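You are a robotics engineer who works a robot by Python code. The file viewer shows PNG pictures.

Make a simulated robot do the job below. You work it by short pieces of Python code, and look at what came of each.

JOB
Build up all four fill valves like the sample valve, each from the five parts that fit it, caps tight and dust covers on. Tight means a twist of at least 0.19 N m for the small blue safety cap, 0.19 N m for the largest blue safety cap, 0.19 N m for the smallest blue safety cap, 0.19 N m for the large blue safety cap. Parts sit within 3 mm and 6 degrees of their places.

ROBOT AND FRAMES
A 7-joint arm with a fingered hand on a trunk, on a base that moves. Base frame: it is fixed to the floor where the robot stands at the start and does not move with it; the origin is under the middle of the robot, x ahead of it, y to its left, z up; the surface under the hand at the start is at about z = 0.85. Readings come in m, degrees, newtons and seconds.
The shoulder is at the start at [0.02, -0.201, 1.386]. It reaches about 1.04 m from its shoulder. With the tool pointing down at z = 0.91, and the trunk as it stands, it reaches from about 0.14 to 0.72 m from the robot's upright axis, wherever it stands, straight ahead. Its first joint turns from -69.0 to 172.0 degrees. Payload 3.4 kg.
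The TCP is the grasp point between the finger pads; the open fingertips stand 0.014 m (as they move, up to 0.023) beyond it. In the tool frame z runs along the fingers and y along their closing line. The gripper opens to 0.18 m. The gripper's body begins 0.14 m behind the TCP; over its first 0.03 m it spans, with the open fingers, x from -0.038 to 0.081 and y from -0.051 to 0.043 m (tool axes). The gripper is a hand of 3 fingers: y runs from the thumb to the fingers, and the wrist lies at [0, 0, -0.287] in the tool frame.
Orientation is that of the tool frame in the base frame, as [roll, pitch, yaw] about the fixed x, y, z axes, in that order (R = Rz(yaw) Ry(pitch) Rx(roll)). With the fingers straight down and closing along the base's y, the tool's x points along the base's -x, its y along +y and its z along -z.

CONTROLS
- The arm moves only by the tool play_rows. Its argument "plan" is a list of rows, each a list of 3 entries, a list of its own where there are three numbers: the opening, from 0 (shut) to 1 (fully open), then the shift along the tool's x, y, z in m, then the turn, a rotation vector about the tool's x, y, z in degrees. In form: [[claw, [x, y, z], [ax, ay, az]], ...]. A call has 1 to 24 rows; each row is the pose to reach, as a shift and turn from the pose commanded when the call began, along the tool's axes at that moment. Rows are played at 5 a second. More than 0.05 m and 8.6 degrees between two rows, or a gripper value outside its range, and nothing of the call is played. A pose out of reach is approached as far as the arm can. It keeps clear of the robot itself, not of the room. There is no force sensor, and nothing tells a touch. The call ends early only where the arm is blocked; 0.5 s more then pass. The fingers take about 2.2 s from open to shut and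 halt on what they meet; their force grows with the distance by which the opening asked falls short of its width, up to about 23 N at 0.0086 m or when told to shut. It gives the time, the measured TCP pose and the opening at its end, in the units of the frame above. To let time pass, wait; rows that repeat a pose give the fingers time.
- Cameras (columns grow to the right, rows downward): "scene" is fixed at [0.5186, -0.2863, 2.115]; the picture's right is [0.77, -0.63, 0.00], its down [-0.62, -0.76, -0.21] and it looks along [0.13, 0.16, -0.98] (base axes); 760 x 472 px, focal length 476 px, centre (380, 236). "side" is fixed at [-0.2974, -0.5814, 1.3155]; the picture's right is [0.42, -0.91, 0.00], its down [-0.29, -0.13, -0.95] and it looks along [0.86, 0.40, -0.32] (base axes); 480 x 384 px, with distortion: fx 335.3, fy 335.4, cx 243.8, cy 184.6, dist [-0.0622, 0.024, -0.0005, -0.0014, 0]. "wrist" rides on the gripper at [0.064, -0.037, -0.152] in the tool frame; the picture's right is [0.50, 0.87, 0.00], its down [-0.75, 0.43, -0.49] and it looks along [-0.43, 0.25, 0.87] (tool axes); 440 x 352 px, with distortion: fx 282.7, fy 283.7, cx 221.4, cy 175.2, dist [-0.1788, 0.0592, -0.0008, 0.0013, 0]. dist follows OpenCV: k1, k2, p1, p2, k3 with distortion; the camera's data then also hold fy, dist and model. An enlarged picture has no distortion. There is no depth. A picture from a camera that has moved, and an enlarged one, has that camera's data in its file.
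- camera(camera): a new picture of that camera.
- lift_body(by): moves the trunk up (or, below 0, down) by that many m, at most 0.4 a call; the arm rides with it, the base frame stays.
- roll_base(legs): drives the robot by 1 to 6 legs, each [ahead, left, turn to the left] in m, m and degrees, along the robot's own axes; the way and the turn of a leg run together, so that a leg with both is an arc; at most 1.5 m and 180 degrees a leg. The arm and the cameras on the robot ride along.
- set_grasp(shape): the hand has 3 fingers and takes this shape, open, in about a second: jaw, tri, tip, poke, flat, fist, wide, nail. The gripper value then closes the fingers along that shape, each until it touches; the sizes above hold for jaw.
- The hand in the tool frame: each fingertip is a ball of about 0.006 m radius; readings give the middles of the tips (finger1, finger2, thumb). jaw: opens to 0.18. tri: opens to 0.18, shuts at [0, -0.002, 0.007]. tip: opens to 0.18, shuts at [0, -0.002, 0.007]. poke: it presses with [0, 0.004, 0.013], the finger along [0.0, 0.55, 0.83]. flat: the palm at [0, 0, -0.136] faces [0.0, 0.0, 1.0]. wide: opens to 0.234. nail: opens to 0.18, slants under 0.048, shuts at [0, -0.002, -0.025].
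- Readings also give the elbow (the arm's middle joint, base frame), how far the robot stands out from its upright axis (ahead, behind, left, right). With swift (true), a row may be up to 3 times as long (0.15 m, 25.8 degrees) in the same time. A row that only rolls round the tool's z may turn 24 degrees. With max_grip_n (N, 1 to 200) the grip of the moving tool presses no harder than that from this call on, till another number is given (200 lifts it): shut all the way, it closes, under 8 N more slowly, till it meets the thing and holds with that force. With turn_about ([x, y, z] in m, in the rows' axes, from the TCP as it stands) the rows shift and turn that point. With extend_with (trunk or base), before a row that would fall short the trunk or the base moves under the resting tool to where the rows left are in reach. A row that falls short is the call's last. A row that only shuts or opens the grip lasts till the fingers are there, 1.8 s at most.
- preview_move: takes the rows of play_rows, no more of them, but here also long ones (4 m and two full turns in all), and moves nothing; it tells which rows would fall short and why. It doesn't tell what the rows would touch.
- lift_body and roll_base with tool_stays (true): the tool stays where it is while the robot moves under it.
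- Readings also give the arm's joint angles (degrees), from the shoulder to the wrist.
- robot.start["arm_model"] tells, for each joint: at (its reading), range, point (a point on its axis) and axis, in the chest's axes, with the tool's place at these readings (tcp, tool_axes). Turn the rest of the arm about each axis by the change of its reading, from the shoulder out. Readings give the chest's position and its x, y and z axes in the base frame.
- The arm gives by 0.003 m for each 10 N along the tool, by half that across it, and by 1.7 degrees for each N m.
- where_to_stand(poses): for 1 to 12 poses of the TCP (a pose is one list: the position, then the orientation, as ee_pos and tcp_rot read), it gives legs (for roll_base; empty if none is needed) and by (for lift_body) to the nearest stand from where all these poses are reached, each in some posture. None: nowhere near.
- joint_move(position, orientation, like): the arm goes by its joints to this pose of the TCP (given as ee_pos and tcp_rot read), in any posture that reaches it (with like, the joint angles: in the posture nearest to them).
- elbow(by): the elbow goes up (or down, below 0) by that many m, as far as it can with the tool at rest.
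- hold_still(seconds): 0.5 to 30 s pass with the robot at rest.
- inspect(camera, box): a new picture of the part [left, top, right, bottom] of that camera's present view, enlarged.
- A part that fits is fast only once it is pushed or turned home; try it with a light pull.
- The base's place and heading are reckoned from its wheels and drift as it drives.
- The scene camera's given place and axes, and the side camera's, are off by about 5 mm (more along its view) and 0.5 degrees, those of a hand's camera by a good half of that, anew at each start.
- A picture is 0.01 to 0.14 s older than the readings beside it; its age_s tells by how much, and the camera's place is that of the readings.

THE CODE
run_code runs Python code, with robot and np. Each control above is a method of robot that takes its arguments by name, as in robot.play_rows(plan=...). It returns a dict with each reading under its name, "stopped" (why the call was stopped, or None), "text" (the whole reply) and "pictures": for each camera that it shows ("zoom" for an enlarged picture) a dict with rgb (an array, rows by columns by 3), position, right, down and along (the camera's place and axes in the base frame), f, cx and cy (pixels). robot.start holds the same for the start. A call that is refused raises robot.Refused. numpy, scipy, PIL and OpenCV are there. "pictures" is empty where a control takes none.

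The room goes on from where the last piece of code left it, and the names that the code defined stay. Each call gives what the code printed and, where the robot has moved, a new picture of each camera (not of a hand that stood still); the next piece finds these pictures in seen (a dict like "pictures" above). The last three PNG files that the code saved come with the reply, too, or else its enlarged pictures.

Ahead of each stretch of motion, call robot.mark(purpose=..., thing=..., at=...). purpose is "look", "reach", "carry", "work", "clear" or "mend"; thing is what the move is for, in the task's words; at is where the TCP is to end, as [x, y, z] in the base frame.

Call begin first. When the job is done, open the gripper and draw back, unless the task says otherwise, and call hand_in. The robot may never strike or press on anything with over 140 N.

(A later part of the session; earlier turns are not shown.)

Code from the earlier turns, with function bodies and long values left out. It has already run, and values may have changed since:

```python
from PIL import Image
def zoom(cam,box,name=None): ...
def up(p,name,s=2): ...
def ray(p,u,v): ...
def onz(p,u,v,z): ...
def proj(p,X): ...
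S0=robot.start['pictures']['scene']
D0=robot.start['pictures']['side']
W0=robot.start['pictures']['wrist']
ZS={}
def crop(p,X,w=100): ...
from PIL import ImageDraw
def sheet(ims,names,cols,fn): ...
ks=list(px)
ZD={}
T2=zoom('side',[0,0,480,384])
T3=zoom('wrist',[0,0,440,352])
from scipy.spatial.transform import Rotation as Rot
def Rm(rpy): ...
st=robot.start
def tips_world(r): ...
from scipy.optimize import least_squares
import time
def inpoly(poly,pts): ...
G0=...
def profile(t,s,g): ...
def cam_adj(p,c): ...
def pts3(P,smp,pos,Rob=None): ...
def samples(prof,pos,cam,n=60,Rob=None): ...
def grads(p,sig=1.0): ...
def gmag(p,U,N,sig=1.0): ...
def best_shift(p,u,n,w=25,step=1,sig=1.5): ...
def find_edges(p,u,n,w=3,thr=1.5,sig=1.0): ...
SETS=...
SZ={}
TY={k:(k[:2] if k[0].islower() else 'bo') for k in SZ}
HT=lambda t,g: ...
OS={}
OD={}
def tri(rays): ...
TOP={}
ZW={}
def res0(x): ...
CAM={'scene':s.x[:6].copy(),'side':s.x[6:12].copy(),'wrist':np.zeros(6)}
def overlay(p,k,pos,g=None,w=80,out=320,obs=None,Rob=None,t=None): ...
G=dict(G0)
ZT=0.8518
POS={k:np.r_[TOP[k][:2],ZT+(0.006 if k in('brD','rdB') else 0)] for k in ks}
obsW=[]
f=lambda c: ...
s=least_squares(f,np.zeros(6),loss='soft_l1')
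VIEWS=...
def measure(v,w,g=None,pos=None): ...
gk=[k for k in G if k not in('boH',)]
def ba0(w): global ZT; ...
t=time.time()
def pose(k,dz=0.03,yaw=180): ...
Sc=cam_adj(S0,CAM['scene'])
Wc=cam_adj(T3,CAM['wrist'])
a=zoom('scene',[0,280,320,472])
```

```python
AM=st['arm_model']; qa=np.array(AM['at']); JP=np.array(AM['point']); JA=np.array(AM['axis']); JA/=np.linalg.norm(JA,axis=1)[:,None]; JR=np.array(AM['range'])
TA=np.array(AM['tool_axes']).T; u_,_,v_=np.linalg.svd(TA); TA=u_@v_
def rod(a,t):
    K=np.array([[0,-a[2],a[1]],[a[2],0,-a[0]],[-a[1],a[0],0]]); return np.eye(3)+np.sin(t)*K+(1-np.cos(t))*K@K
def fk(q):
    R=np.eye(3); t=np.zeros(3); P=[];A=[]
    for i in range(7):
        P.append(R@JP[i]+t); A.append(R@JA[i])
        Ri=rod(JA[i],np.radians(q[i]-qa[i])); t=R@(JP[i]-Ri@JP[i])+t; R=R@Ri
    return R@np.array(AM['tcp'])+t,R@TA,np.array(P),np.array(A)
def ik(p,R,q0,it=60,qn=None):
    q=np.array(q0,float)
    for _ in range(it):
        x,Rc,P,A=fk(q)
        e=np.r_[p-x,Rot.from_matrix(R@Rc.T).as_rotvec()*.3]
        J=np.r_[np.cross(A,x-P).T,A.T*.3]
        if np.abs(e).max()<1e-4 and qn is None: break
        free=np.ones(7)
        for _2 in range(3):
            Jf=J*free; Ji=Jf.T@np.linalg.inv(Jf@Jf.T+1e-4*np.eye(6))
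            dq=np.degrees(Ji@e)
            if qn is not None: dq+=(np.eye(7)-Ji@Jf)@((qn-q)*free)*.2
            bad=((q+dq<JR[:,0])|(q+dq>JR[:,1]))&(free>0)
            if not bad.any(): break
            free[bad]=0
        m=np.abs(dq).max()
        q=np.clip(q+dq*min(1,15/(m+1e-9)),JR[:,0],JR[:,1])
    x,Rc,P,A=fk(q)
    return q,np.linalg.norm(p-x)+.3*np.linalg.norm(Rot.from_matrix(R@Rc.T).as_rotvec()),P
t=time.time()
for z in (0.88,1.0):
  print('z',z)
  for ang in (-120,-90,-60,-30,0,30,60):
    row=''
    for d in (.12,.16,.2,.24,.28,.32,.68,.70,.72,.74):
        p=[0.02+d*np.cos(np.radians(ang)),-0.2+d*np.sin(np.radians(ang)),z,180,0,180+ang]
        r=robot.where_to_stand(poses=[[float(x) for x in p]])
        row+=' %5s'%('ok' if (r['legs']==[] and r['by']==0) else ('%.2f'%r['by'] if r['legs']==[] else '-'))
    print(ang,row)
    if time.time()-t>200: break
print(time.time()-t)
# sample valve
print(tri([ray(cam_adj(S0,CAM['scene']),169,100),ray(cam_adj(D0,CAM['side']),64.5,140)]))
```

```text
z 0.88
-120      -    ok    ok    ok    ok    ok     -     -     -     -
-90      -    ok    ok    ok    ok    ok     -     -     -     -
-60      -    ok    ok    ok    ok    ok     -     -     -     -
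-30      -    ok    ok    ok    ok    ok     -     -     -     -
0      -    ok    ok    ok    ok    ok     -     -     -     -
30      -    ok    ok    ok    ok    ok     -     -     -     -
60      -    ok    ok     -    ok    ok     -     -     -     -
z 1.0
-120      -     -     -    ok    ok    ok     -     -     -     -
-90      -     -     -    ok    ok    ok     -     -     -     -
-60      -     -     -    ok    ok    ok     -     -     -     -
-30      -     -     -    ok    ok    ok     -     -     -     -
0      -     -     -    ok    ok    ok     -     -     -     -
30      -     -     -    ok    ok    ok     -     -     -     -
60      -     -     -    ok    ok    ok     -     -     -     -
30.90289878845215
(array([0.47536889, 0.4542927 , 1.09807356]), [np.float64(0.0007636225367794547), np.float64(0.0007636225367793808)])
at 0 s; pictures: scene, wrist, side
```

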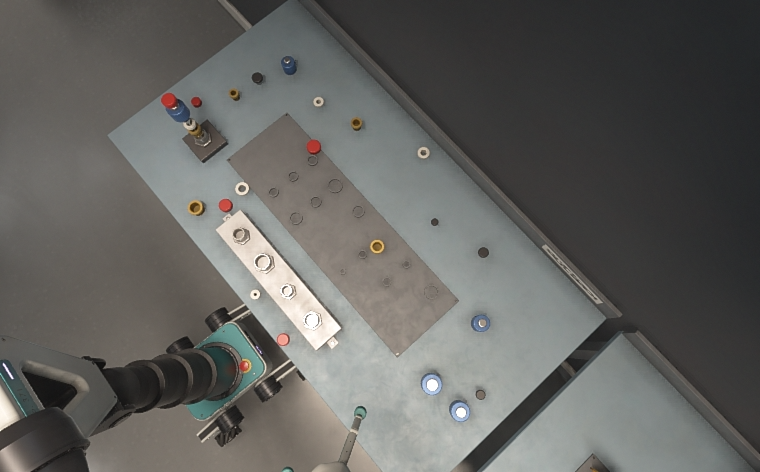

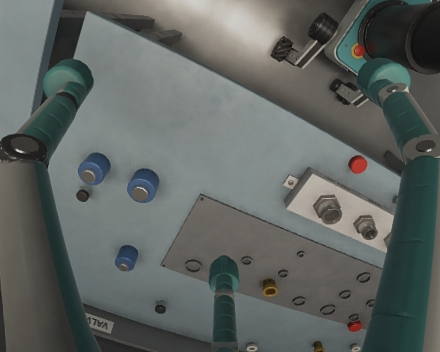

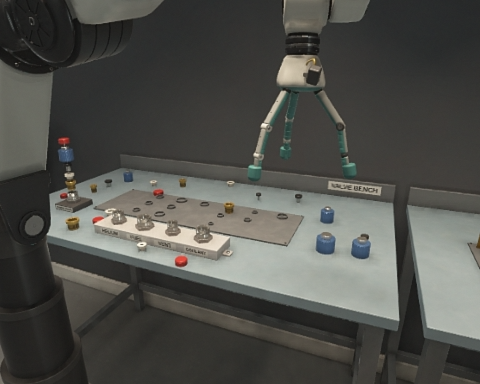

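```python
def Rdown(yaw): return Rm([180,0,yaw])
def rel(p0,R0,p,R): return [float(x) for x in R0.T@(np.array(p)-p0)],[float(x) for x in np.degrees(Rot.from_matrix(R0.T@R).as_rotvec())]
p0=np.array(st['ee_pos']); R0=Rm(st['tcp_rot'])
CH=np.array(st['chest position']); CA=np.array(st['chest axes']).T
x,Rc,P,A=fk(qa); print(CA@x+CH,p0, CA@P[3]+CH)
for z in (.875,.98):
  for ang in (-30,0,30,60):
    for d in (.68,.70,.72,.74):
        p=np.array([0.02+d*np.cos(np.radians(ang)),-0.2+d*np.sin(np.radians(ang)),z])
        a,b=rel(p0,R0,p,Rdown(180+ang))
        r=robot.preview_move(plan=[[1,a,b]])
        q,e,P=ik(CA.T@(p-CH),CA.T@Rdown(180+ang),qa,it=100)
        print(z,ang,d,round(e,4),q.round(0),r['text'][:170].replace('\n',' '))
```

```text
[ 0.31259706 -0.40635498  1.1505774 ] [ 0.3134 -0.4131  1.1473] [ 0.00948464 -0.54148112  1.56889866]
0.875 -30 0.68 0.3278 [ -2. 111. -19.  96. -74.  66. 121.] every row is in reach fingertips at the last pose, as now bent (base frame): [[0.561, -0.455, 0.87], [0.704, -0.539, 0.87], [0.56, -0.622, 0.87]]
0.875 -30 0.7 0.3441 [ -2. 111. -18.  96. -74.  66. 120.] every row is in reach fingertips at the last pose, as now bent (base frame): [[0.578, -0.465, 0.87], [0.722, -0.549, 0.87], [0.577, -0.632, 0.87]]
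0.875 -30 0.72 0.3137 [  3.  95. -17.  85. -79.  73. 112.] would fall short: row 1 (row 1: the arm is stretched; short by 0.009 m and 1.0 degrees; another posture of the arm reaches the last pose; with extend_with the robot looks
0.875 -30 0.74 0.3291 [  2.  95. -16.  84. -79.  73. 111.] would fall short: row 1 (row 1: the arm is stretched; short by 0.029 m and 2.0 degrees; the last pose is in reach with the trunk moved by -0.05 m; with extend_with the ro
0.875 0 0.68 0.4875 [-10.  90.   2. 106. -76.  72. 102.] every row is in reach fingertips at the last pose, as now bent (base frame): [[0.617, -0.151, 0.87], [0.783, -0.151, 0.87], [0.7, -0.295, 0.87]]
0.875 0 0.7 0.5084 [  2.  90.  -9. 106. -76.  73. 108.] every row is in reach fingertips at the last pose, as now bent (base frame): [[0.637, -0.151, 0.87], [0.803, -0.151, 0.87], [0.72, -0.295, 0.87]]
0.875 0 0.72 0.5269 [  3.  90.  -8. 106. -76.  73. 108.] would fall short: row 1 (row 1: joint 4 at its end (1 is at the shoulder); short by 0.01 m and 0.0 degrees; another posture of the arm reaches the last pose; with extend_
0.875 0 0.74 0.5374 [ 13. 105. -24. 115. -77.  67. 108.] would fall short: row 1 (row 1: joint 4 at its end (1 is at the shoulder); short by 0.031 m and 0.0 degrees; the last pose is in reach with the trunk moved by -0.1 m; wit
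0.875 30 0.68 0.7365 [ 13. 105. -25. 122. -75.  64. 108.] every row is in reach fingertips at the last pose, as now bent (base frame): [[0.514, 0.142, 0.869], [0.658, 0.225, 0.869], [0.657, 0.058, 0.87]]
0.875 30 0.7 0.7521 [ 13. 105. -25. 122. -75.  63. 108.] every row is in reach fingertips at the last pose, as now bent (base frame): [[0.531, 0.152, 0.869], [0.675, 0.235, 0.869], [0.675, 0.068, 0.87]]
0.875 30 0.72 0.7679 [ 13. 105. -25. 122. -75.  63. 108.] would fall short: row 1 (row 1: joint 2, 5 at its end (1 is at the shoulder); short by 0.012 m and 0.0 degrees; another posture of the arm reaches the last pose; with ext
0.875 30 0.74 0.7839 [ 13. 105. -25. 122. -75.  63. 108.] would fall short: row 1 (row 1: the arm is stretched; short by 0.036 m and 1.0 degrees; the last pose is in reach with the trunk moved by -0.1 m; with extend_with the rob
0.875 60 0.68 1.0541 [ 13. 105. -23. 122. -73.  67. 108.] would fall short: row 1 (row 1: joint 2 at its end (1 is at the shoulder); short by 0.059 m and 5.0 degrees; no clear posture reaches the last pose from here; it does wit
0.875 60 0.7 1.0706 [ 13. 105. -22. 122. -73.  67. 108.] would fall short: row 1 (row 1: joint 2 at its end (1 is at the shoulder); short by 0.079 m and 5.0 degrees; no clear posture reaches the last pose from here; it does wit
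0.875 60 0.72 1.0872 [ 13. 105. -22. 122. -73.  67. 108.] would fall short: row 1 (row 1: joint 2 at its end (1 is at the shoulder); short by 0.097 m and 6.0 degrees; no clear posture reaches the last pose from here; it does wit
0.875 60 0.74 1.1103 [ 13. 105. -25. 122. -73.  68. 108.] would fall short: row 1 (row 1: joint 2 at its end (1 is at the shoulder); short by 0.116 m and 8.0 degrees; no clear posture reaches the last pose from here; it does wit
0.98 -30 0.68 0.2829 [ -2. 113. -15.  96. -73.  66. 122.] every row is in reach fingertips at the last pose, as now bent (base frame): [[0.56, -0.455, 0.975], [0.704, -0.539, 0.975], [0.56, -0.621, 0.975]]
0.98 -30 0.7 0.3151 [ -2. 113. -15.  94. -73.  66. 112.] every row is in reach fingertips at the last pose, as now bent (base frame): [[0.578, -0.465, 0.975], [0.721, -0.549, 0.975], [0.577, -0.631, 0.975]]
0.98 -30 0.72 0.0 [  67.   42.  -34.   25. -133.   89.   95.] every row is in reach fingertips at the last pose, as now bent (base frame): [[0.595, -0.475, 0.975], [0.739, -0.559, 0.975], [0.595, -0.642, 0.975]]
0.98 -30 0.74 0.2441 [ 13.  78. -21.  82. -98.  67. 115.] every row is in reach fingertips at the last pose, as now bent (base frame): [[0.612, -0.485, 0.975], [0.756, -0.569, 0.975], [0.612, -0.652, 0.975]]
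0.98 0 0.68 0.5185 [ 13. 120. -10. 122. -69.  67. 108.] every row is in reach fingertips at the last pose, as now bent (base frame): [[0.617, -0.15, 0.975], [0.783, -0.151, 0.975], [0.7, -0.295, 0.975]]
0.98 0 0.7 0.5332 [ 13. 120. -10. 122. -69.  67. 108.] every row is in reach fingertips at the last pose, as now bent (base frame): [[0.637, -0.15, 0.975], [0.803, -0.151, 0.975], [0.72, -0.295, 0.975]]
0.98 0 0.72 0.5482 [ 13. 120. -10. 121. -69.  67. 108.] every row is in reach fingertips at the last pose, as now bent (base frame): [[0.657, -0.15, 0.975], [0.823, -0.151, 0.975], [0.74, -0.295, 0.975]]
0.98 0 0.74 0.5636 [ 13. 120. -10. 120. -69.  67. 108.] every row is in reach fingertips at the last pose, as now bent (base frame): [[0.677, -0.151, 0.975], [0.843, -0.151, 0.975], [0.76, -0.295, 0.975]]
0.98 30 0.68 0.7039 [ 13. 105. -25. 122. -73.  61. 108.] every row is in reach fingertips at the last pose, as now bent (base frame): [[0.513, 0.142, 0.974], [0.657, 0.225, 0.974], [0.657, 0.058, 0.975]]
0.98 30 0.7 0.7202 [ 13. 105. -25. 122. -73.  61. 108.] every row is in reach fingertips at the last pose, as now bent (base frame): [[0.531, 0.152, 0.974], [0.675, 0.235, 0.974], [0.674, 0.068, 0.975]]
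0.98 30 0.72 0.7367 [ 13. 105. -25. 122. -73.  61. 108.] every row is in reach fingertips at the last pose, as now bent (base frame): [[0.548, 0.162, 0.974], [0.692, 0.244, 0.975], [0.692, 0.078, 0.975]]
0.98 30 0.74 0.7534 [ 13. 105. -25. 122. -73.  60. 108.] would fall short: row 1 (row 1: joint 2, 4 at its end (1 is at the shoulder); short by 0.008 m and 0.0 degrees; another posture of the arm reaches the last pose; with ext
0.98 60 0.68 0.944 [ -2.  90.  -7. 122. -71.  67. 108.] would fall short: row 1 (row 1: joint 2 at its end (1 is at the shoulder); short by 0.055 m and 4.0 degrees; no clear posture reaches the last pose from here; it does wit
0.98 60 0.7 0.9614 [ -2.  90.  -7. 122. -71.  67. 108.] would fall short: row 1 (row 1: joint 2 at its end (1 is at the shoulder); short by 0.072 m and 6.0 degrees; no clear posture reaches the last pose from here; it does wit
0.98 60 0.72 0.9788 [ -2.  90.  -7. 122. -71.  67. 108.] would fall short: row 1 (row 1: joint 2 at its end (1 is at the shoulder); short by 0.091 m and 6.0 degrees; no clear posture reaches the last pose from here; it does wit
0.98 60 0.74 1.0849 [ 13. 105. -25. 122. -71.  67. 108.] would fall short: row 1 (row 1: joint 2 at its end (1 is at the shoulder); short by 0.108 m and 8.0 degrees; no clear posture reaches the last pose from here; it does wit
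at 0 s; pictures: scene, wrist, side
```

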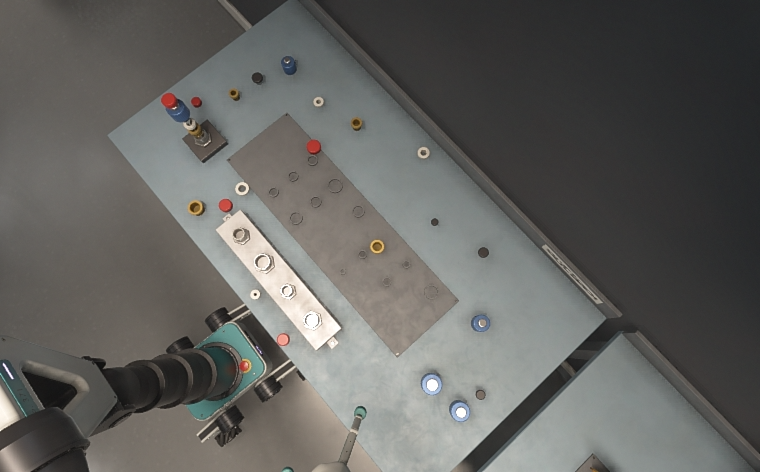

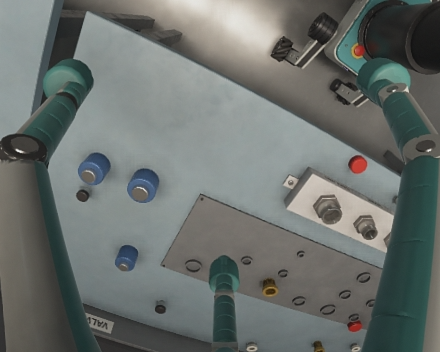

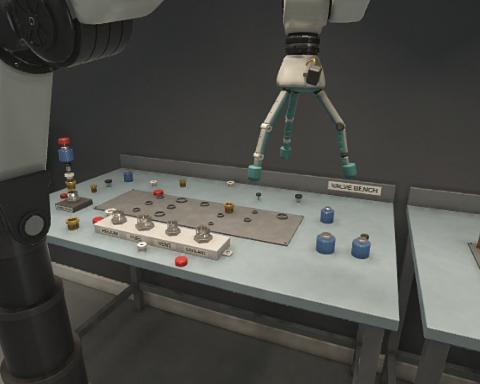

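```python
Dc=cam_adj(T2,CAM['side'])
# right-hand outline of the trunk in the side picture (2x px)
for uv in ((108,250),(106,350),(104,450),(108,510),(118,552),(131,562),(134,600),(146,655),(165,680),(175,760)):
    o,d=ray(Dc,uv[0]/2,uv[1]/2); t=-(o[:2]@d[:2])/(d[:2]@d[:2]); X=o+d*t; print(uv,'r',np.hypot(*X[:2]).round(3),'z',X[2].round(3))
for uv in ((283,612),(268,610),(160,665),(272,570)): print('floor',uv,onz(Dc,uv[0]/2,uv[1]/2,0).round(2),onz(Dc,uv[0]/2,uv[1]/2,.18).round(2))
for uv in ((560,145),(480,100),(1120,462)): print('leg',onz(Wc,uv[0]/3,uv[1]/3,0).round(2))
def ik(p,R,q0,w=2e-4):
    q0=np.clip(np.array(q0,float),JR[:,0]+.01,JR[:,1]-.01)
    def f(q):
        x,Rc,P,A=fk(q); return np.r_[x-p,Rot.from_matrix(Rc@R.T).as_rotvec()*.3,np.radians(q-q0)*w]
    def j(q):
        x,Rc,P,A=fk(q); return np.r_[np.cross(A,x-P).T,A.T*.3,np.eye(7)*w]*np.pi/180
    s=least_squares(f,q0,j,bounds=(JR[:,0],JR[:,1]),max_nfev=60)
    return s.x,np.linalg.norm(s.fun[:6]),fk(s.x)[2]
GZ={'br':.879,'wh':.866,'bk':.877,'bl':.88,'rd':.862}
PZ={'br':.921,'wh':.93,'bk':.937,'bl':.94,'rd':.965}
import itertools
def feas(bx,by,hd,H,k,z,dmax=.73,dmin=.26):
    c,s=np.cos(np.radians(hd)),np.sin(np.radians(hd))
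    sx=bx+.02*c+.2*s; sy=by+.02*s-.2*c
    dx,dy=POS[k][0]-sx,POS[k][1]-sy; d=np.hypot(dx,dy); ang=(np.degrees(np.arctan2(dy,dx))-hd+180)%360-180
    far=np.hypot(d,z+.287-H); near=np.hypot(d,max(0,H-(z+.06+.287)) if np.isscalar(H) else np.maximum(0,H-(z+.06+.287)))
    amax=np.interp(d,[.2,.3,.55,.72],[40,55,55,35])
    return (far<dmax)&(near>dmin)&(ang<amax)&(ang>-135)
BX,BY,HD,HH=np.meshgrid(np.arange(0,.191,.01),np.arange(-.35,.41,.01),np.arange(-10,111,5),[1.30,1.34,1.386,1.43],indexing='ij')
okb=BX<(0.297-.045*BY-.125)
F={}
for b,l in SETS.items():
    for k in l: F[k]=okb&feas(BX,BY,HD,HH,k,GZ[TY[k]])&feas(BX,BY,HD,HH,b,PZ[TY[k]])
print({k:int(v.sum()) for k,v in F.items()})
order=[k for l in SETS.values() for k in l]
code=sum(F[k].astype(np.int64)<<i for i,k in enumerate(order))
uq=np.unique(code); print(len(uq))
mx=[c for c in uq if not ((uq&c==c)&(uq!=c)).any()]; print(len(mx))
def adv(state,c):
    out=[]
    for j,n in enumerate(state):
        while n<5 and c>>(5*j+n)&1: n+=1
        out.append(n)
    return tuple(out)
for n in (1,2,3):
    sol=[]
    for seq in itertools.product(mx,repeat=n):
        s_=(0,0,0,0)
        for c in seq: s_=adv(s_,c)
        if sum(s_)==20: sol.append(seq)
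    print(n,len(sol))
    if sol: break
for seq in sol[:12]:
    s_=(0,0,0,0); txt=''
    for c in seq:
        s_=adv(s_,c); m=code==c; txt+=' | %s n=%d %s'%(s_,m.sum(),np.round([BX[m].mean(),BY[m].mean(),HD[m].mean(),HH[m].mean()],2))
    print(txt)
```

```text
(108, 250) r 0.094 z 1.235
(106, 350) r 0.079 z 1.147
(104, 450) r 0.062 z 1.053
(108, 510) r 0.055 z 0.991
(118, 552) r 0.056 z 0.945
(131, 562) r 0.065 z 0.93
(134, 600) r 0.061 z 0.887
(146, 655) r 0.062 z 0.818
(165, 680) r 0.075 z 0.779
(175, 760) r 0.069 z 0.669
floor (283, 612) [0.92 0.64 0.  ] [0.75 0.48 0.18]
floor (268, 610) [0.91 0.69 0.  ] [0.74 0.52 0.18]
floor (160, 665) [0.61 0.8  0.  ] [0.49 0.61 0.18]
floor (272, 570) [1.06 0.82 0.  ] [0.88 0.63 0.18]
leg [ 0.37 -0.58  0.  ]
leg [ 0.38 -0.71  0.  ]
leg [0.33 0.61 0.  ]
{'brA': 17704, 'whD': 53864, 'bkB': 38764, 'blA': 8521, 'rdA': 15196, 'brB': 22429, 'whA': 11943, 'bkD': 49265, 'blB': 54055, 'rdD': 32803, 'brD': 66379, 'whB': 5049, 'bkC': 14710, 'blD': 43472, 'rdC': 36119, 'brC': 45443, 'whC': 55089, 'bkA': 7404, 'blC': 55468, 'rdB': 36492}
1014
31
1 0
2 0
3 19
 | (5, 0, 2, 0) n=94 [ 0.12  0.29 48.4   1.43] | (5, 2, 2, 5) n=30 [ 0.06  0.28 24.17  1.41] | (5, 5, 5, 5) n=2971 [ 6.000e-02 -2.600e-01  6.064e+01  1.380e+00]
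 | (5, 0, 2, 0) n=94 [ 0.12  0.29 48.4   1.43] | (5, 2, 2, 5) n=12 [ 0.04  0.25 26.25  1.3 ] | (5, 5, 5, 5) n=2971 [ 6.000e-02 -2.600e-01  6.064e+01  1.380e+00]
 | (3, 2, 1, 4) n=36 [ 0.06  0.24 35.56  1.43] | (3, 5, 4, 4) n=2 [ 0.18 -0.33 67.5   1.34] | (5, 5, 5, 5) n=10 [ 0.11  0.37 46.5   1.43]
 | (3, 2, 1, 4) n=36 [ 0.06  0.24 35.56  1.43] | (3, 5, 4, 4) n=2 [ 0.18 -0.33 67.5   1.34] | (5, 5, 5, 5) n=67 [2.000e-02 3.800e-01 4.739e+01 1.430e+00]
 | (3, 2, 1, 4) n=36 [ 0.06  0.24 35.56  1.43] | (5, 2, 2, 5) n=5 [ 0.14  0.39 48.    1.43] | (5, 5, 5, 5) n=2971 [ 6.000e-02 -2.600e-01  6.064e+01  1.380e+00]
 | (5, 0, 2, 0) n=5 [ 0.14  0.39 48.    1.43] | (5, 2, 2, 5) n=30 [ 0.06  0.28 24.17  1.41] | (5, 5, 5, 5) n=2971 [ 6.000e-02 -2.600e-01  6.064e+01  1.380e+00]
 | (5, 0, 2, 0) n=5 [ 0.14  0.39 48.    1.43] | (5, 2, 2, 5) n=12 [ 0.04  0.25 26.25  1.3 ] | (5, 5, 5, 5) n=2971 [ 6.000e-02 -2.600e-01  6.064e+01  1.380e+00]
 | (2, 2, 1, 5) n=30 [ 0.06  0.28 24.17  1.41] | (5, 2, 2, 5) n=94 [ 0.12  0.29 48.4   1.43] | (5, 5, 5, 5) n=2971 [ 6.000e-02 -2.600e-01  6.064e+01  1.380e+00]
 | (2, 2, 1, 5) n=30 [ 0.06  0.28 24.17  1.41] | (3, 5, 4, 5) n=2 [ 0.18 -0.33 67.5   1.34] | (5, 5, 5, 5) n=94 [ 0.12  0.29 48.4   1.43]
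 | (2, 2, 1, 5) n=30 [ 0.06  0.28 24.17  1.41] | (3, 5, 4, 5) n=2 [ 0.18 -0.33 67.5   1.34] | (5, 5, 5, 5) n=22 [ 0.07  0.3  43.86  1.43]
 | (2, 2, 1, 5) n=30 [ 0.06  0.28 24.17  1.41] | (3, 5, 4, 5) n=2 [ 0.18 -0.33 67.5   1.34] | (5, 5, 5, 5) n=10 [ 0.11  0.37 46.5   1.43]
 | (2, 2, 1, 5) n=30 [ 0.06  0.28 24.17  1.41] | (3, 5, 4, 5) n=2 [ 0.18 -0.33 67.5   1.34] | (5, 5, 5, 5) n=67 [2.000e-02 3.800e-01 4.739e+01 1.430e+00]
at 0 s; pictures: none, as the robot has not moved
```

```python
def marg(bx,by,hd,H,k,z):
    c,s=np.cos(np.radians(hd)),np.sin(np.radians(hd))
    sx=bx+.02*c+.2*s; sy=by+.02*s-.2*c
    dx,dy=POS[k][0]-sx,POS[k][1]-sy; d=np.hypot(dx,dy); ang=(np.degrees(np.arctan2(dy,dx))-hd+180)%360-180
    far=np.hypot(d,z+.287-H); near=np.hypot(d,np.maximum(0,H-(z+.05+.287)))
    amax=np.interp(d,[.2,.3,.55,.72],[55,65,62,45])
    return np.minimum(np.minimum(.745-far,near-.24),np.minimum((amax-ang)/300,(ang+135)/300))
BX,BY,HD,HH=np.meshgrid(np.arange(0,.201,.01),np.arange(-.4,.45,.01),np.arange(-10,111,5),[1.32,1.386,1.43],indexing='ij')
def legclear(bx,by,hd):
    c,s=np.cos(np.radians(hd)),np.sin(np.radians(hd)); m=9
    for lx,ly in ((.30,.58),(.40,.58),(.5,.58),(.34,-.55),(.45,-.55),(.55,-.55)):
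        a=(lx-bx)*c+(ly-by)*s; b=-(lx-bx)*s+(ly-by)*c
        m=np.minimum(m,np.hypot(np.maximum(np.abs(a)-.26,0),np.maximum(np.abs(b)-.24,0)))
    return m
okb=(BX<(0.297-.045*BY-.115))&(legclear(BX,BY,HD)>.035)
MM={}
for b,l in SETS.items():
    for k in l: MM[k]=np.where(okb,np.minimum(marg(BX,BY,HD,HH,k,GZ[TY[k]]),marg(BX,BY,HD,HH,b,PZ[TY[k]])),-1)
print({k:round(float(v.max()),3) for k,v in MM.items()})
print('start',{k:round(float(min(marg(0,0,0,1.386,k,GZ[TY[k]]),marg(0,0,0,1.386,b,PZ[TY[k]]))),3) for b,l in SETS.items() for k in l})
for thr in (.02,.03,.04,.05):
    code=sum((MM[k]>thr).astype(np.int64)<<i for i,k in enumerate(order))
    uq=np.unique(code); mx=[c for c in uq if not ((uq&c==c)&(uq!=c)).any()]
    front={(0,0,1,0):[]}
    for n in range(1,5):
        nf={}
        for s_,path in front.items():
            for c in mx: nf.setdefault(adv(s_,c),path+[c])
        front=nf
        if (5,5,5,5) in front: break
    if (5,5,5,5) not in front: print(thr,'none'); continue
    s_=(0,0,1,0); txt=''
    for c in front[(5,5,5,5)]:
        s_=adv(s_,c); m=code==c; txt+=' | %s n=%d %s'%(s_,m.sum(),np.round([BX[m].mean(),BY[m].mean(),HD[m].mean(),HH[m].mean()],2).tolist())
    print(thr,txt)
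def best(parts,H=None):
    m=np.min([MM[k] for k in parts],0)
    if H: m=np.where(HH==H,m,-1)
    i=np.unravel_index(m.argmax(),m.shape); print(parts,round(float(m[i]),3),BX[i].round(2),BY[i].round(2),HD[i],HH[i])
for H in (1.386,None):
    best(['brA','whD','brB','whA','brC','whC','bkA'],H); best(['whB','bkB'],H); best(['whB','bkB','blA','rdA'],H); best(['whB','bkB','bkC','bkD','blB','blC','blD'],H); best(['bkB','bkC','bkD','blB','blC','blD','rdD','rdC','rdB'],H);best(['blA','rdA','rdB','rdC','rdD'],H);best(['whB','brA','whD'],H)
```

```text
{'brA': 0.183, 'whD': 0.218, 'bkB': 0.148, 'blA': 0.105, 'rdA': 0.19, 'brB': 0.115, 'whA': 0.076, 'bkD': 0.176, 'blB': 0.195, 'rdD': 0.177, 'brD': 0.165, 'whB': 0.073, 'bkC': 0.122, 'blD': 0.205, 'rdC': 0.203, 'brC': 0.161, 'whC': 0.204, 'bkA': 0.13, 'blC': 0.2, 'rdB': 0.135}
start {'brA': -0.215, 'whD': 0.098, 'bkB': -0.091, 'blA': -0.319, 'rdA': -0.208, 'brB': -0.201, 'whA': -0.233, 'bkD': 0.015, 'blB': -0.038, 'rdD': 0.063, 'brD': 0.059, 'whB': -0.224, 'bkC': -0.136, 'blD': 0.071, 'rdC': 0.02, 'brC': -0.001, 'whC': 0.017, 'bkA': -0.268, 'blC': 0.096, 'rdB': -0.105}
0.02  | (5, 0, 2, 0) n=1 [0.12, 0.34, 50.0, 1.43] | (5, 2, 2, 5) n=21 [0.04, 0.25, 35.71, 1.42] | (5, 5, 5, 5) n=2637 [0.06, -0.26, 61.55, 1.38]
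0.03  | (0, 4, 1, 0) n=8 [0.1, 0.12, 43.12, 1.43] | (5, 4, 2, 0) n=5 [0.13, 0.3, 45.0, 1.43] | (5, 5, 5, 2) n=1190 [0.05, -0.27, 63.99, 1.38] | (5, 5, 5, 5) n=4 [0.04, 0.29, 23.75, 1.32]
0.04  | (1, 0, 2, 0) n=13 [0.12, 0.33, 49.23, 1.36] | (3, 0, 5, 2) n=249 [0.04, -0.27, 65.16, 1.38] | (5, 2, 5, 3) n=8 [0.01, 0.44, 45.0, 1.35] | (5, 5, 5, 5) n=14 [0.17, -0.22, 65.36, 1.43]
0.05 none
['brA', 'whD', 'brB', 'whA', 'brC', 'whC', 'bkA'] 0.031 0.04 0.37 30 1.386
['whB', 'bkB'] 0.046 0.13 0.32 50 1.386
['whB', 'bkB', 'blA', 'rdA'] 0.044 0.13 0.33 50 1.386
['whB', 'bkB', 'bkC', 'bkD', 'blB', 'blC', 'blD'] 0.013 0.19 -0.26 55 1.386
['bkB', 'bkC', 'bkD', 'blB', 'blC', 'blD', 'rdD', 'rdC', 'rdB'] 0.011 0.12 -0.01 10 1.386
['blA', 'rdA', 'rdB', 'rdC', 'rdD'] 0.055 0.01 0.45 45 1.386
['whB', 'brA', 'whD'] 0.031 0.11 0.32 50 1.386
['brA', 'whD', 'brB', 'whA', 'brC', 'whC', 'bkA'] 0.039 0.05 0.38 35 1.43
['whB', 'bkB'] 0.048 0.11 0.33 50 1.32
['whB', 'bkB', 'blA', 'rdA'] 0.047 0.12 0.34 50 1.32
['whB', 'bkB', 'bkC', 'bkD', 'blB', 'blC', 'blD'] 0.013 0.19 -0.25 60 1.43
['bkB', 'bkC', 'bkD', 'blB', 'blC', 'blD', 'rdD', 'rdC', 'rdB'] 0.017 0.08 -0.03 30 1.43
['blA', 'rdA', 'rdB', 'rdC', 'rdD'] 0.055 0.01 0.45 45 1.386
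['whB', 'brA', 'whD'] 0.039 0.14 0.31 45 1.43
at 0 s; pictures: none, as the robot has not moved
```

```python
best(['bkD','blB','rdD','bkC','blD','rdC','blC','rdB'],1.386); best(['bkD','blB','rdD','bkC','blD','rdC','blC','rdB'],1.43);best(['whB','bkB','blA','rdA'],1.43)
for i in range(2):
    r=robot.camera(camera='wrist'); print(r['text']); print({k:v for k,v in r['pictures']['wrist'].items() if k!='rgb'})
r=robot.preview_move(plan=[[1,[0,0,0],[0,0,0]]]); print(r)
print(tips_world(st))
a=zoom('scene',[380,110,507,189]); b=zoom('side',[200,150,280,214])
ca=cam_adj(a,CAM['scene']); cb=cam_adj(b,CAM['side'])
up(a,'a.png',1); up(b,'b.png',2); c=zoom('scene',[180,0,400,137]); up(c,'c.png',1)
```

```text
['bkD', 'blB', 'rdD', 'bkC', 'blD', 'rdC', 'blC', 'rdB'] 0.011 0.12 -0.01 10 1.386
['bkD', 'blB', 'rdD', 'bkC', 'blD', 'rdC', 'blC', 'rdB'] 0.017 0.08 -0.03 30 1.43
['whB', 'bkB', 'blA', 'rdA'] 0.042 0.14 0.31 50 1.43
taken
{'position': array([ 0.2493, -0.4505,  1.3009]), 'right': array([-0.4999,  0.8661,  0.0014]), 'down': array([0.7535, 0.4341, 0.4937]), 'along': array([ 0.427 ,  0.2479, -0.8696]), 'f': 282.7, 'cx': 221.4, 'cy': 175.2, 'fy': 283.7, 'dist': array([-0.1788,  0.0592, -0.0008,  0.0013,  0.    ]), 'model': 'radial', 'age_s': 0.036}
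taken
{'position': array([ 0.2493, -0.4505,  1.3009]), 'right': array([-0.4999,  0.8661,  0.0014]), 'down': array([0.7535, 0.4341, 0.4937]), 'along': array([ 0.427 ,  0.2479, -0.8696]), 'f': 282.7, 'cx': 221.4, 'cy': 175.2, 'fy': 283.7, 'dist': array([-0.1788,  0.0592, -0.0008,  0.0013,  0.    ]), 'model': 'radial', 'age_s': 0.036}
{'stopped': None, 'text': 'every row is in reach\nfingertips at the last pose, as now bent (base frame): [[0.229, -0.363, 1.141], [0.395, -0.363, 1.141], [0.312, -0.507, 1.141]]', 'every row is in reach': '', 'fingertips at the last pose, as now bent (base frame)': [[0.229, -0.363, 1.141], [0.395, -0.363, 1.141], [0.312, -0.507, 1.141]], 'pictures': {}}
[[ 0.23030356 -0.36484496  1.14044487]
 [ 0.39640445 -0.36545506  1.14005497]
 [ 0.31295481 -0.50890092  1.14020106]]
at 0 s; pictures: scene, wrist, side, a.png, b.png, c.png
```

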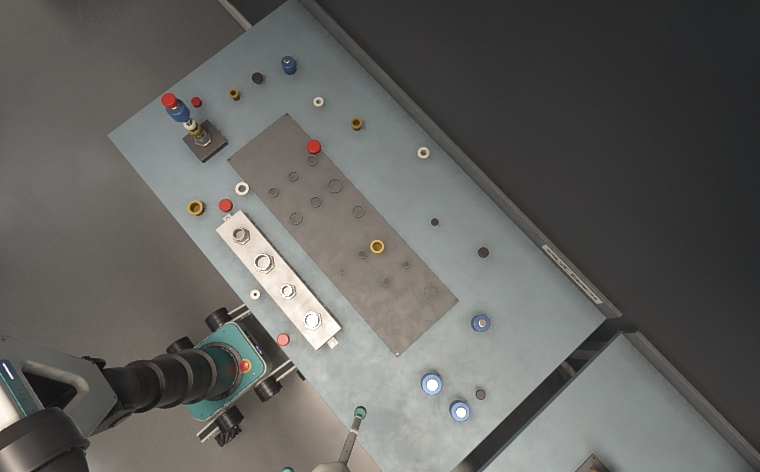

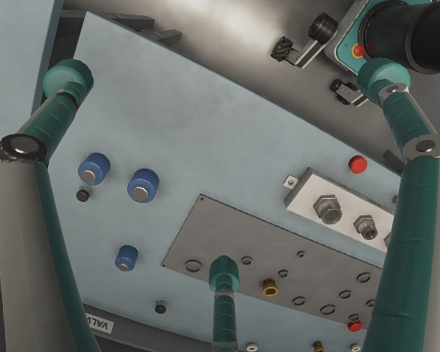

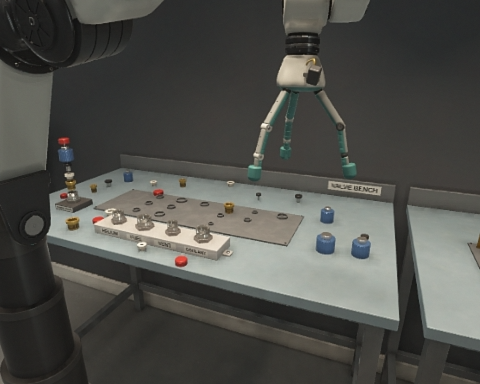

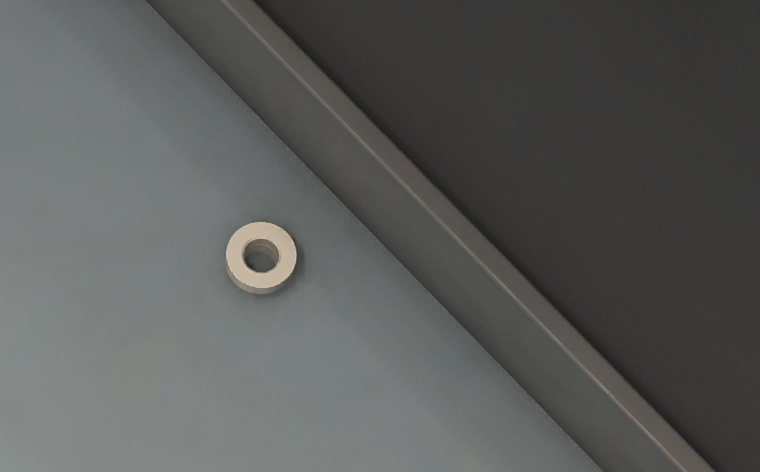

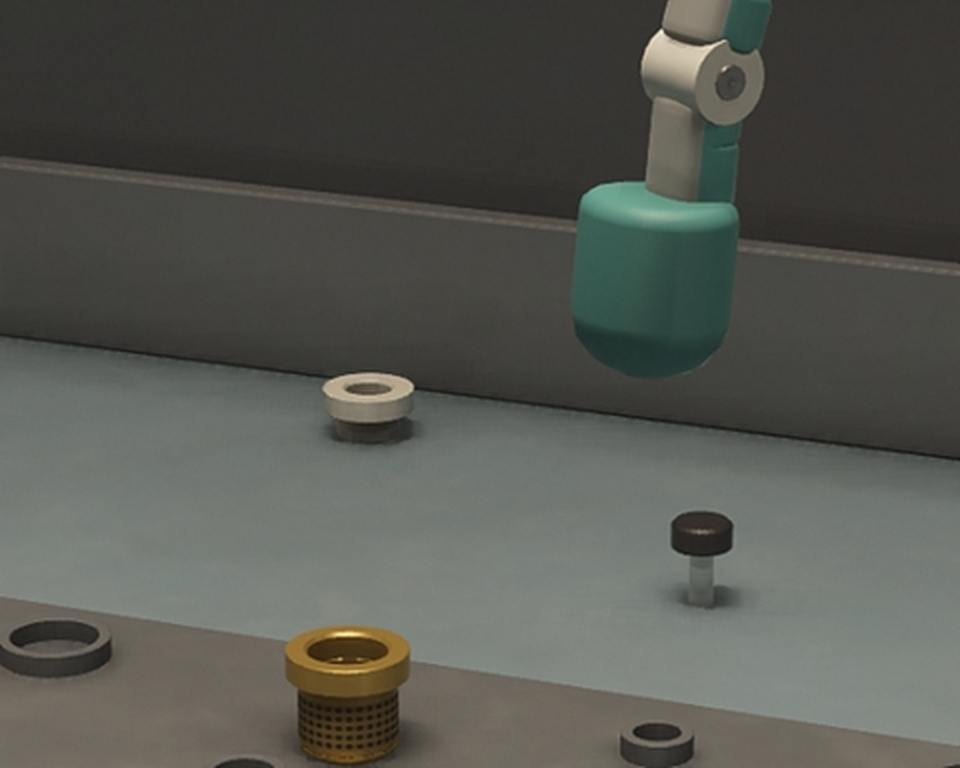

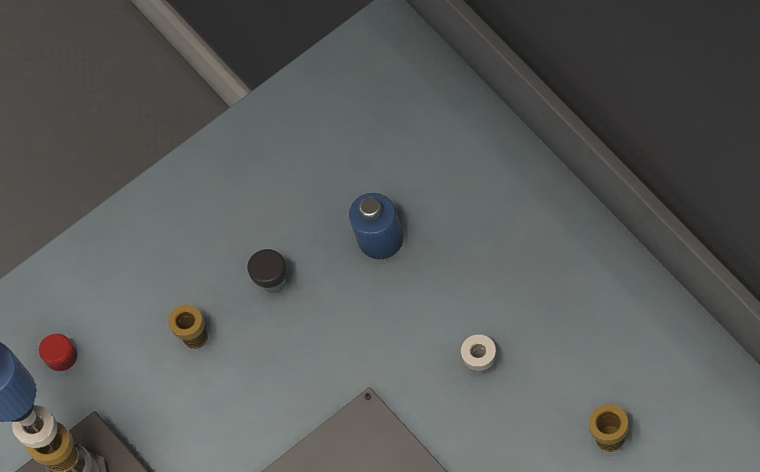

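```python
cc=cam_adj(c,CAM['scene'])
print('splash foot',onz(ca,145,0,.85).round(3),onz(ca,603,470,.85).round(3))
print('skirting foot',onz(cc,130,0,0).round(3),onz(cc,229,107,0).round(3), 'top',onz(cc,165,0,0.1).round(3))
o,d=ray(cb,240,100); print('splash top',o+d*(0.985-o[0])/d[0])
# commanded pose from previews (mm rounding, so average over several end poses)
def cmd_est(n=14,Rg=None,pg=None,tips=None):
    rng=np.random.default_rng(0); A=[];B=[]
    for i in range(n):
        a=rng.uniform(-.04,.04,3); a[2]=-abs(a[2]); b=np.zeros(3)
        r=robot.preview_move(plan=[[1,[float(x) for x in a],[0,0,0]]])
        if 'every row is in reach' not in r: continue
        B.append(np.array(r['fingertips at the last pose, as now bent (base frame)'])); A.append(tips+a)
    A=np.concatenate(A);B=np.concatenate(B)
    R,_=Rot.align_vectors(B-B.mean(0),A-A.mean(0)); R=R.as_matrix()
    return B.mean(0)-R@A.mean(0),R
pc,Rc=cmd_est(tips=np.array(st['fingertips'])); print(pc,Rot.from_matrix(Rc).as_euler('xyz',degrees=True))
Bw=np.array([W0['right'],W0['down'],W0['along']]); print(Bw@Rc, Rc.T@(W0['position']-pc)); print(Bw@R0, R0.T@(W0['position']-p0))
print(np.degrees(np.arctan2(.037,.064)))
```

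```text
splash foot [0.975 0.182 0.85 ] [ 0.99  -0.135  0.85 ]
skirting foot [0.927 1.563 0.   ] [0.938 1.325 0.   ] top [0.947 1.445 0.1  ]
splash top [0.985      0.02387538 0.92534839]
[ 0.312635   -0.41097016  1.14843266] [-1.79936135e+02  9.12222860e-02 -1.79759101e+02]
[[ 0.49625123  0.86819118 -0.00315783]
 [-0.75610358  0.43037886 -0.49297684]
 [-0.42665346  0.2470724   0.87000553]] [ 0.06325781 -0.03943324 -0.15252439]
[[ 4.98389294e-01  8.66971171e-01 -5.30147835e-04]
 [-7.53393682e-01  4.32784234e-01 -4.95015673e-01]
 [-4.28949103e-01  2.47154367e-01  8.68852666e-01]] [ 0.06443316 -0.03728807 -0.15348778]
30.033280435995138
at 0 s; pictures: scene, wrist, side
```

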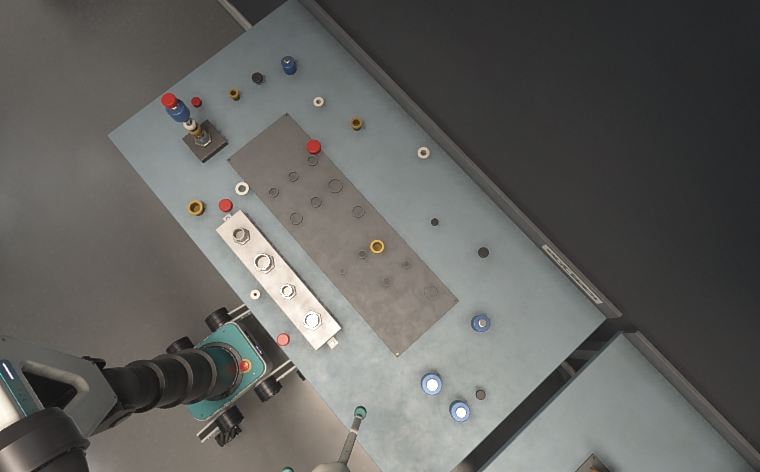

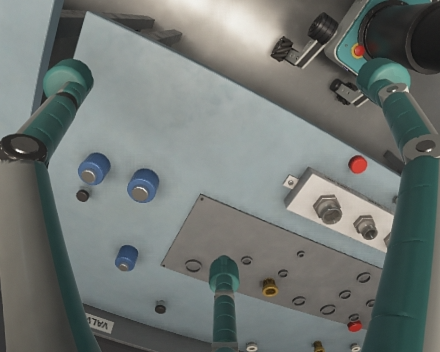

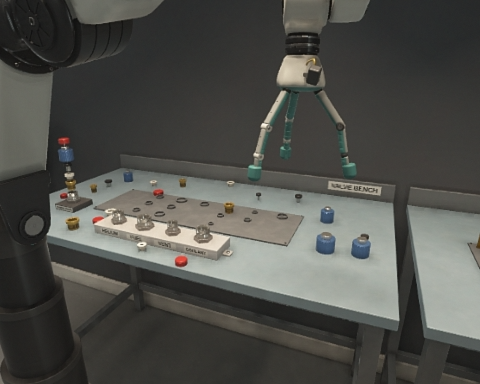

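```python
cur={'p':p0.copy(),'R':R0.copy(),'g':1.0}
ODO={'R':np.eye(3),'t':np.zeros(3)}   # world = R*odom+t
LOG=[]; last=st
def yaw_of(R): return np.degrees(np.arctan2(R[1,0],R[0,0]))
def sstep(x): x=np.clip(x,0,1); return x*x*(3-2*x)
def rounded(pts,rad):
    pts=[np.array(p,float) for p in pts]; out=[pts[0]]
    for i in range(1,len(pts)-1):
        a,b,c=pts[i-1],pts[i],pts[i+1]; la,lc=np.linalg.norm(a-b),np.linalg.norm(c-b)
        r=rad[i-1] if hasattr(rad,'__len__') else rad
        ra=min(r,la*(.8 if i==1 else .5)); rc=min(r*2,lc*(.8 if i==len(pts)-2 else .5))
        if i==len(pts)-2 and i>1: ra=min(r*2,la*.5); rc=min(r,lc*.8)
        A=b+(a-b)/la*ra; C=b+(c-b)/lc*rc
        for t in np.linspace(0,1,25): out.append((1-t)**2*A+2*t*(1-t)*b+t*t*C)
    out.append(pts[-1]); out=np.array(out)
    s=np.r_[0,np.cumsum(np.linalg.norm(np.diff(out,axis=0),axis=1))]
    return out,s
def path(pts,dyaw=0,g=None,vmax=.22,acc=.45,rad=.04,rot=(0,1),gr=(0,.7),nmin=1,level=True):
    """poses (p,R,g) at 5 a second along rounded way points, from the present pose"""
    C,s=rounded([cur['p']]+list(pts),rad); L=s[-1]
    T=L/vmax+vmax/acc if L>vmax**2/acc else 2*np.sqrt(L/acc)
    y0=yaw_of(cur['R']); g0=cur['g']; g=g0 if g is None else g
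    tilt=Rot.from_matrix(cur['R']@Rdown(y0).T).as_rotvec()
    n=max(nmin,int(np.ceil(T/.2)))
    while True:
        ta=min(vmax/acc,T/2)/T; out=[]
        for i in range(1,n+1):
            t=i/n
            f=(t*t/(2*ta) if t<ta else (t-ta/2 if t<1-ta else 1-ta-(1-t)**2/(2*ta)))/(1-ta)
            p=np.array([np.interp(f*L,s,C[:,j]) for j in range(3)])
            x=np.clip((t-rot[0])/(rot[1]-rot[0]),0,1); b=.2
            w=(x*x/(2*b) if x<b else (x-b/2 if x<1-b else 1-b-(1-x)**2/(2*b)))/(1-b)
            R=Rot.from_rotvec(tilt*((1-w) if level else 1)).as_matrix()@Rdown(y0+dyaw*w)
            out.append((p,R,g0+(g-g0)*float(np.clip((t-gr[0])/(gr[1]-gr[0]),0,1))))
        Rs=[cur['R']]+[o[1] for o in out]
        if max(np.degrees(Rot.from_matrix(a.T@b).magnitude()) for a,b in zip(Rs,Rs[1:]))<8.3: return out
        n+=1
def rows_of(ps,p=None,R=None):
    p=cur['p'] if p is None else p; R=cur['R'] if R is None else R
    return [[float(np.clip(g,0,1)),*rel(p,R,q,Rq)] for q,Rq,g in ps]
def reading(r):
    return ODO['R']@np.array(r['ee_pos'])+ODO['t'],ODO['R']@Rm(r['tcp_rot'])
def show(r):
    p,R=reading(r)
    print('t',r['clock'],'stopped',r['stopped'],'read-exp mm',((p-cur['p'])*1000).round(1),'deg',np.degrees(Rot.from_matrix(R@cur['R'].T).as_rotvec()).round(2),'open',r['opening'],'q',r['joint angles'],'elb',r['elbow'])
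def play(ps,check=True,**kw):
    global last
    if check:
        idx=np.unique(np.linspace(0,len(ps)-1,min(24,len(ps))).round().astype(int))
        pv=robot.preview_move(plan=rows_of([ps[i] for i in idx]))
        if 'every row is in reach' not in pv: raise RuntimeError(pv['text'])
    for i in range(0,len(ps),24):
        ch=ps[i:i+24]; r=robot.play_rows(plan=rows_of(ch),**kw); last=r
        cur['p'],cur['R'],cur['g']=ch[-1][0].copy(),ch[-1][1].copy(),ch[-1][2]
        LOG.append((dict(cur),{k:v for k,v in r.items() if k!='pictures'})); show(r)
        if r['stopped']: print(r['text']); raise RuntimeError('stopped')
    return r
def mark(pu,th,at): robot.mark(purpose=pu,thing=th,at=[round(float(x),4) for x in ODO['R'].T@(np.array(at)-ODO['t'])])
SN=['smallest','small','large','largest']; TN={'br':'brass strainer','wh':'white seat','bk':'black poppet','bl':'blue safety cap','rd':'red dust cover'}
def name(k): return SN[SZ[k]]+' '+TN[TY[k]]
def dia(k): return 2*(G[{'br':'brRf','wh':'whRf','bk':'bkRf','bl':'blR','rd':'rdR'}[TY[k]]]+2*SZ[k])/1000
k='brD'; hv=POS[k]+[0,0,.030+.040]
ps=path([hv+[0,0,.06],hv],dyaw=5,g=(dia(k)+.011)/.18,rad=.05)
mark('reach',name(k),hv); r=play(ps); print(len(ps),r['text'])
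```

```text
Traceback (most recent call last):
  File "code17", line 64, in <module>
    mark('reach',name(k),hv); r=play(ps); print(len(ps),r['text'])
                                ~~~~^^^^
  File "code17", line 51, in play
    if 'every row is in reach' not in pv: raise RuntimeError(pv['text'])
                                          ^^^^^^^^^^^^^^^^^^^^^^^^^^^^^^
RuntimeError: would fall short: row 10, 11, 12, 13, 14, 15 (row 10: joint 1, 2 at its end (1 is at the shoulder); short by 0.024 m and 0.0 degrees; another posture of the arm reaches the last pose; with extend_with the robot looks for a place from which the rows are in reach)
fingertips at the last pose, as now bent (base frame): [[0.573, -0.046, 0.92], [0.738, -0.031, 0.92], [0.668, -0.182, 0.92]]
at 0 s; pictures: scene, wrist, side
```

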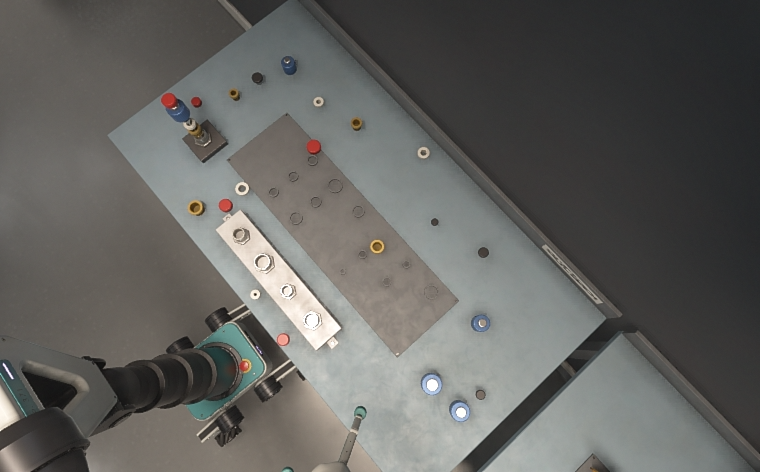

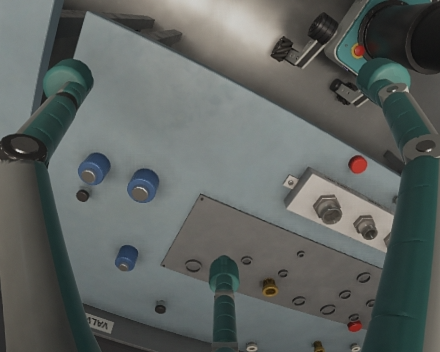

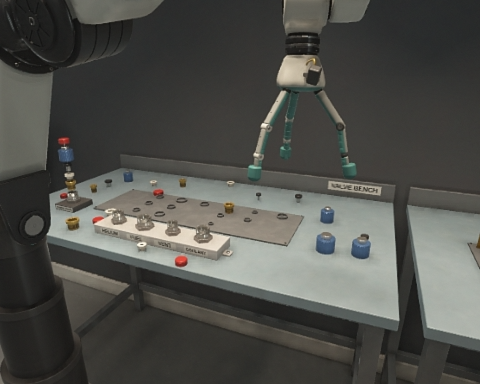

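```python
def family(p,R,n=40,seed=0):
    rng=np.random.default_rng(seed); out=[]
    for i in range(n):
        q0=rng.uniform(JR[:,0]*.8,JR[:,1]*.8); q,e,P=ik(p,R,q0)
        if e<5e-4: out.append(np.r_[q,P[3]])
    return np.array(sorted(out,key=lambda a:a[9]))
np.set_printoptions(linewidth=200,suppress=True)
for nm,p,yw in (('brD',POS['brD']+[0,0,.06],185),('COO',POS['COO']+[0,0,.07],185)):
    f=family(CA.T@(p-CH),Rdown(yw),60); print(nm); 
    for a in f[::max(1,len(f)//22)]: print(a[:7].round(0),(a[7:]+CH).round(2))
```

```text
brD
[ 44. -11.  11.  64. 164. 106.  80.] [ 0.31 -0.13  1.14]
[  45.   -2.  -27.   65.   18. -106.  -69.] [ 0.31 -0.17  1.14]
[  48.    6.  -40.   68.   34. -103.  -60.] [ 0.32 -0.22  1.15]
[  45.  -18.    1.   58.  -13. -104.  -86.] [ 0.3  -0.09  1.15]
[  49.    7.  -42.   68.   36. -103.  -59.] [ 0.33 -0.23  1.15]
[  45.  -19.    3.   57.  -16. -103.  -87.] [ 0.3  -0.08  1.15]
[ 46. -23.  31.  68. 143. 102.  68.] [ 0.3  -0.07  1.15]
[ 46. -23.  31.  68. 143. 102.  68.] [ 0.3  -0.07  1.15]
[ 46. -23.  31.  68. 143. 102.  68.] [ 0.3  -0.07  1.15]
[ 46. -23.  31.  68. 143. 102.  68.] [ 0.3  -0.07  1.15]
[  50.    8.  -45.   69.   39. -102.  -57.] [ 0.33 -0.24  1.16]
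[  49.    6.  -21.   56. -160.  102.   99.] [ 0.33 -0.23  1.16]
[  50.    7.  -25.   56. -156.  101.  101.] [ 0.34 -0.24  1.17]
[  47.  -23.   13.   55.  -25. -101.  -92.] [ 0.3  -0.06  1.17]
[  47.  -23.   13.   55.  -25. -101.  -92.] [ 0.3  -0.06  1.17]
[  47.  -23.   13.   55.  -25. -101.  -92.] [ 0.3  -0.06  1.17]
[  54.   12.  -37.   53. -143.   97.  106.] [ 0.35 -0.26  1.19]
[ 56.  15. -60.  71.  53. -96. -50.] [ 0.34 -0.28  1.19]
[ 57.  16. -62.  71.  54. -95. -49.] [ 0.35 -0.28  1.19]
[  57.   13.  -43.   53. -138.   95.  108.] [ 0.35 -0.27  1.2 ]
[  58.   15.  -48.   52. -133.   93.  109.] [ 0.35 -0.28  1.21]
[  61.   16.  -54.   51. -128.   91.  111.] [ 0.36 -0.28  1.22]
[  61.   16.  -54.   51. -128.   91.  111.] [ 0.36 -0.28  1.22]
[ 63.  19. -73.  72.  64. -89. -45.] [ 0.36 -0.3   1.23]
[  69.   19.  -74.   50. -111.   83.  114.] [ 0.37 -0.3   1.26]
[ 71.  21. -86.  73.  74. -81. -42.] [ 0.37 -0.31  1.27]
[  71.   19.  -80.   49. -106.   81.  115.] [ 0.38 -0.3   1.27]
[ 72.  21. -89.  73.  76. -80. -42.] [ 0.37 -0.31  1.28]
[ 74.  21. -91.  73.  77. -78. -41.] [ 0.38 -0.31  1.28]
[ 78.  21. -98.  73.  82. -75. -41.] [ 0.38 -0.31  1.3 ]
[  85.   17. -116.   49.  -75.   66.  115.] [ 0.4  -0.29  1.34]
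[  85.   19. -110.   74.   92.  -67.  -40.] [ 0.39 -0.3   1.34]
[  85.   17. -117.   49.  -74.   66.  115.] [ 0.4  -0.29  1.34]
[  89.   15. -128.   50.  -63.   61.  113.] [ 0.4  -0.28  1.36]
[  91.   14. -133.   51.  -59.   59.  113.] [ 0.4  -0.27  1.37]
[  94.   11. -142.   52.  -49.   56.  110.] [ 0.4  -0.26  1.39]
COO
[  29.   35.  -47.  130.   51. -115.  -28.] [ 0.2  -0.41  1.11]
[  29.   35.  -47.  130.   51. -115.  -28.] [ 0.2  -0.41  1.11]
[  29.   35.  -47.  130.   51. -115.  -28.] [ 0.2  -0.41  1.11]
[  30.   33.  -33.  113. -132.  115.  130.] [ 0.21 -0.4   1.11]
[  30.   33.  -33.  113. -132.  115.  130.] [ 0.21 -0.4   1.11]
[  31.   34.  -35.  113. -131.  114.  131.] [ 0.21 -0.41  1.12]
[  32.   35.  -36.  113. -130.  113.  132.] [ 0.21 -0.41  1.13]
[  32.   35.  -37.  113. -129.  113.  132.] [ 0.21 -0.41  1.13]
[  37.   39.  -44.  112. -124.  108.  136.] [ 0.23 -0.43  1.15]
[  40.   43.  -60.  131.   58. -105.  -21.] [ 0.23 -0.44  1.17]
[ 49.  47. -70. 131.  62. -98. -18.] [ 0.24 -0.46  1.21]
[ 51.  47. -73. 131.  63. -96. -17.] [ 0.25 -0.47  1.22]
[ 58.  49. -80. 131.  65. -92. -15.] [ 0.26 -0.47  1.25]
[  60.   47.  -75.  111. -111.   90.  146.] [ 0.27 -0.46  1.26]
[  71.   48.  -88.  111. -106.   83.  148.] [ 0.29 -0.47  1.3 ]
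[ 74.  50. -99. 132.  68. -81. -11.] [ 0.28 -0.47  1.31]
[  82.   49. -108.  132.   70.  -76.   -9.] [ 0.29 -0.47  1.34]
[  88.   46. -110.  110.  -99.   70.  151.] [ 0.31 -0.46  1.37]
[  89.   45. -112.  110.  -98.   69.  152.] [ 0.31 -0.45  1.37]
[  90.   45. -112.  110.  -98.   69.  152.] [ 0.31 -0.45  1.38]
[  93.   46. -120.  132.   72.  -68.   -6.] [ 0.31 -0.46  1.39]
[  98.   42. -123.  110.  -94.   62.  152.] [ 0.33 -0.44  1.42]
at 0 s; pictures: none, as the robot has not moved
```

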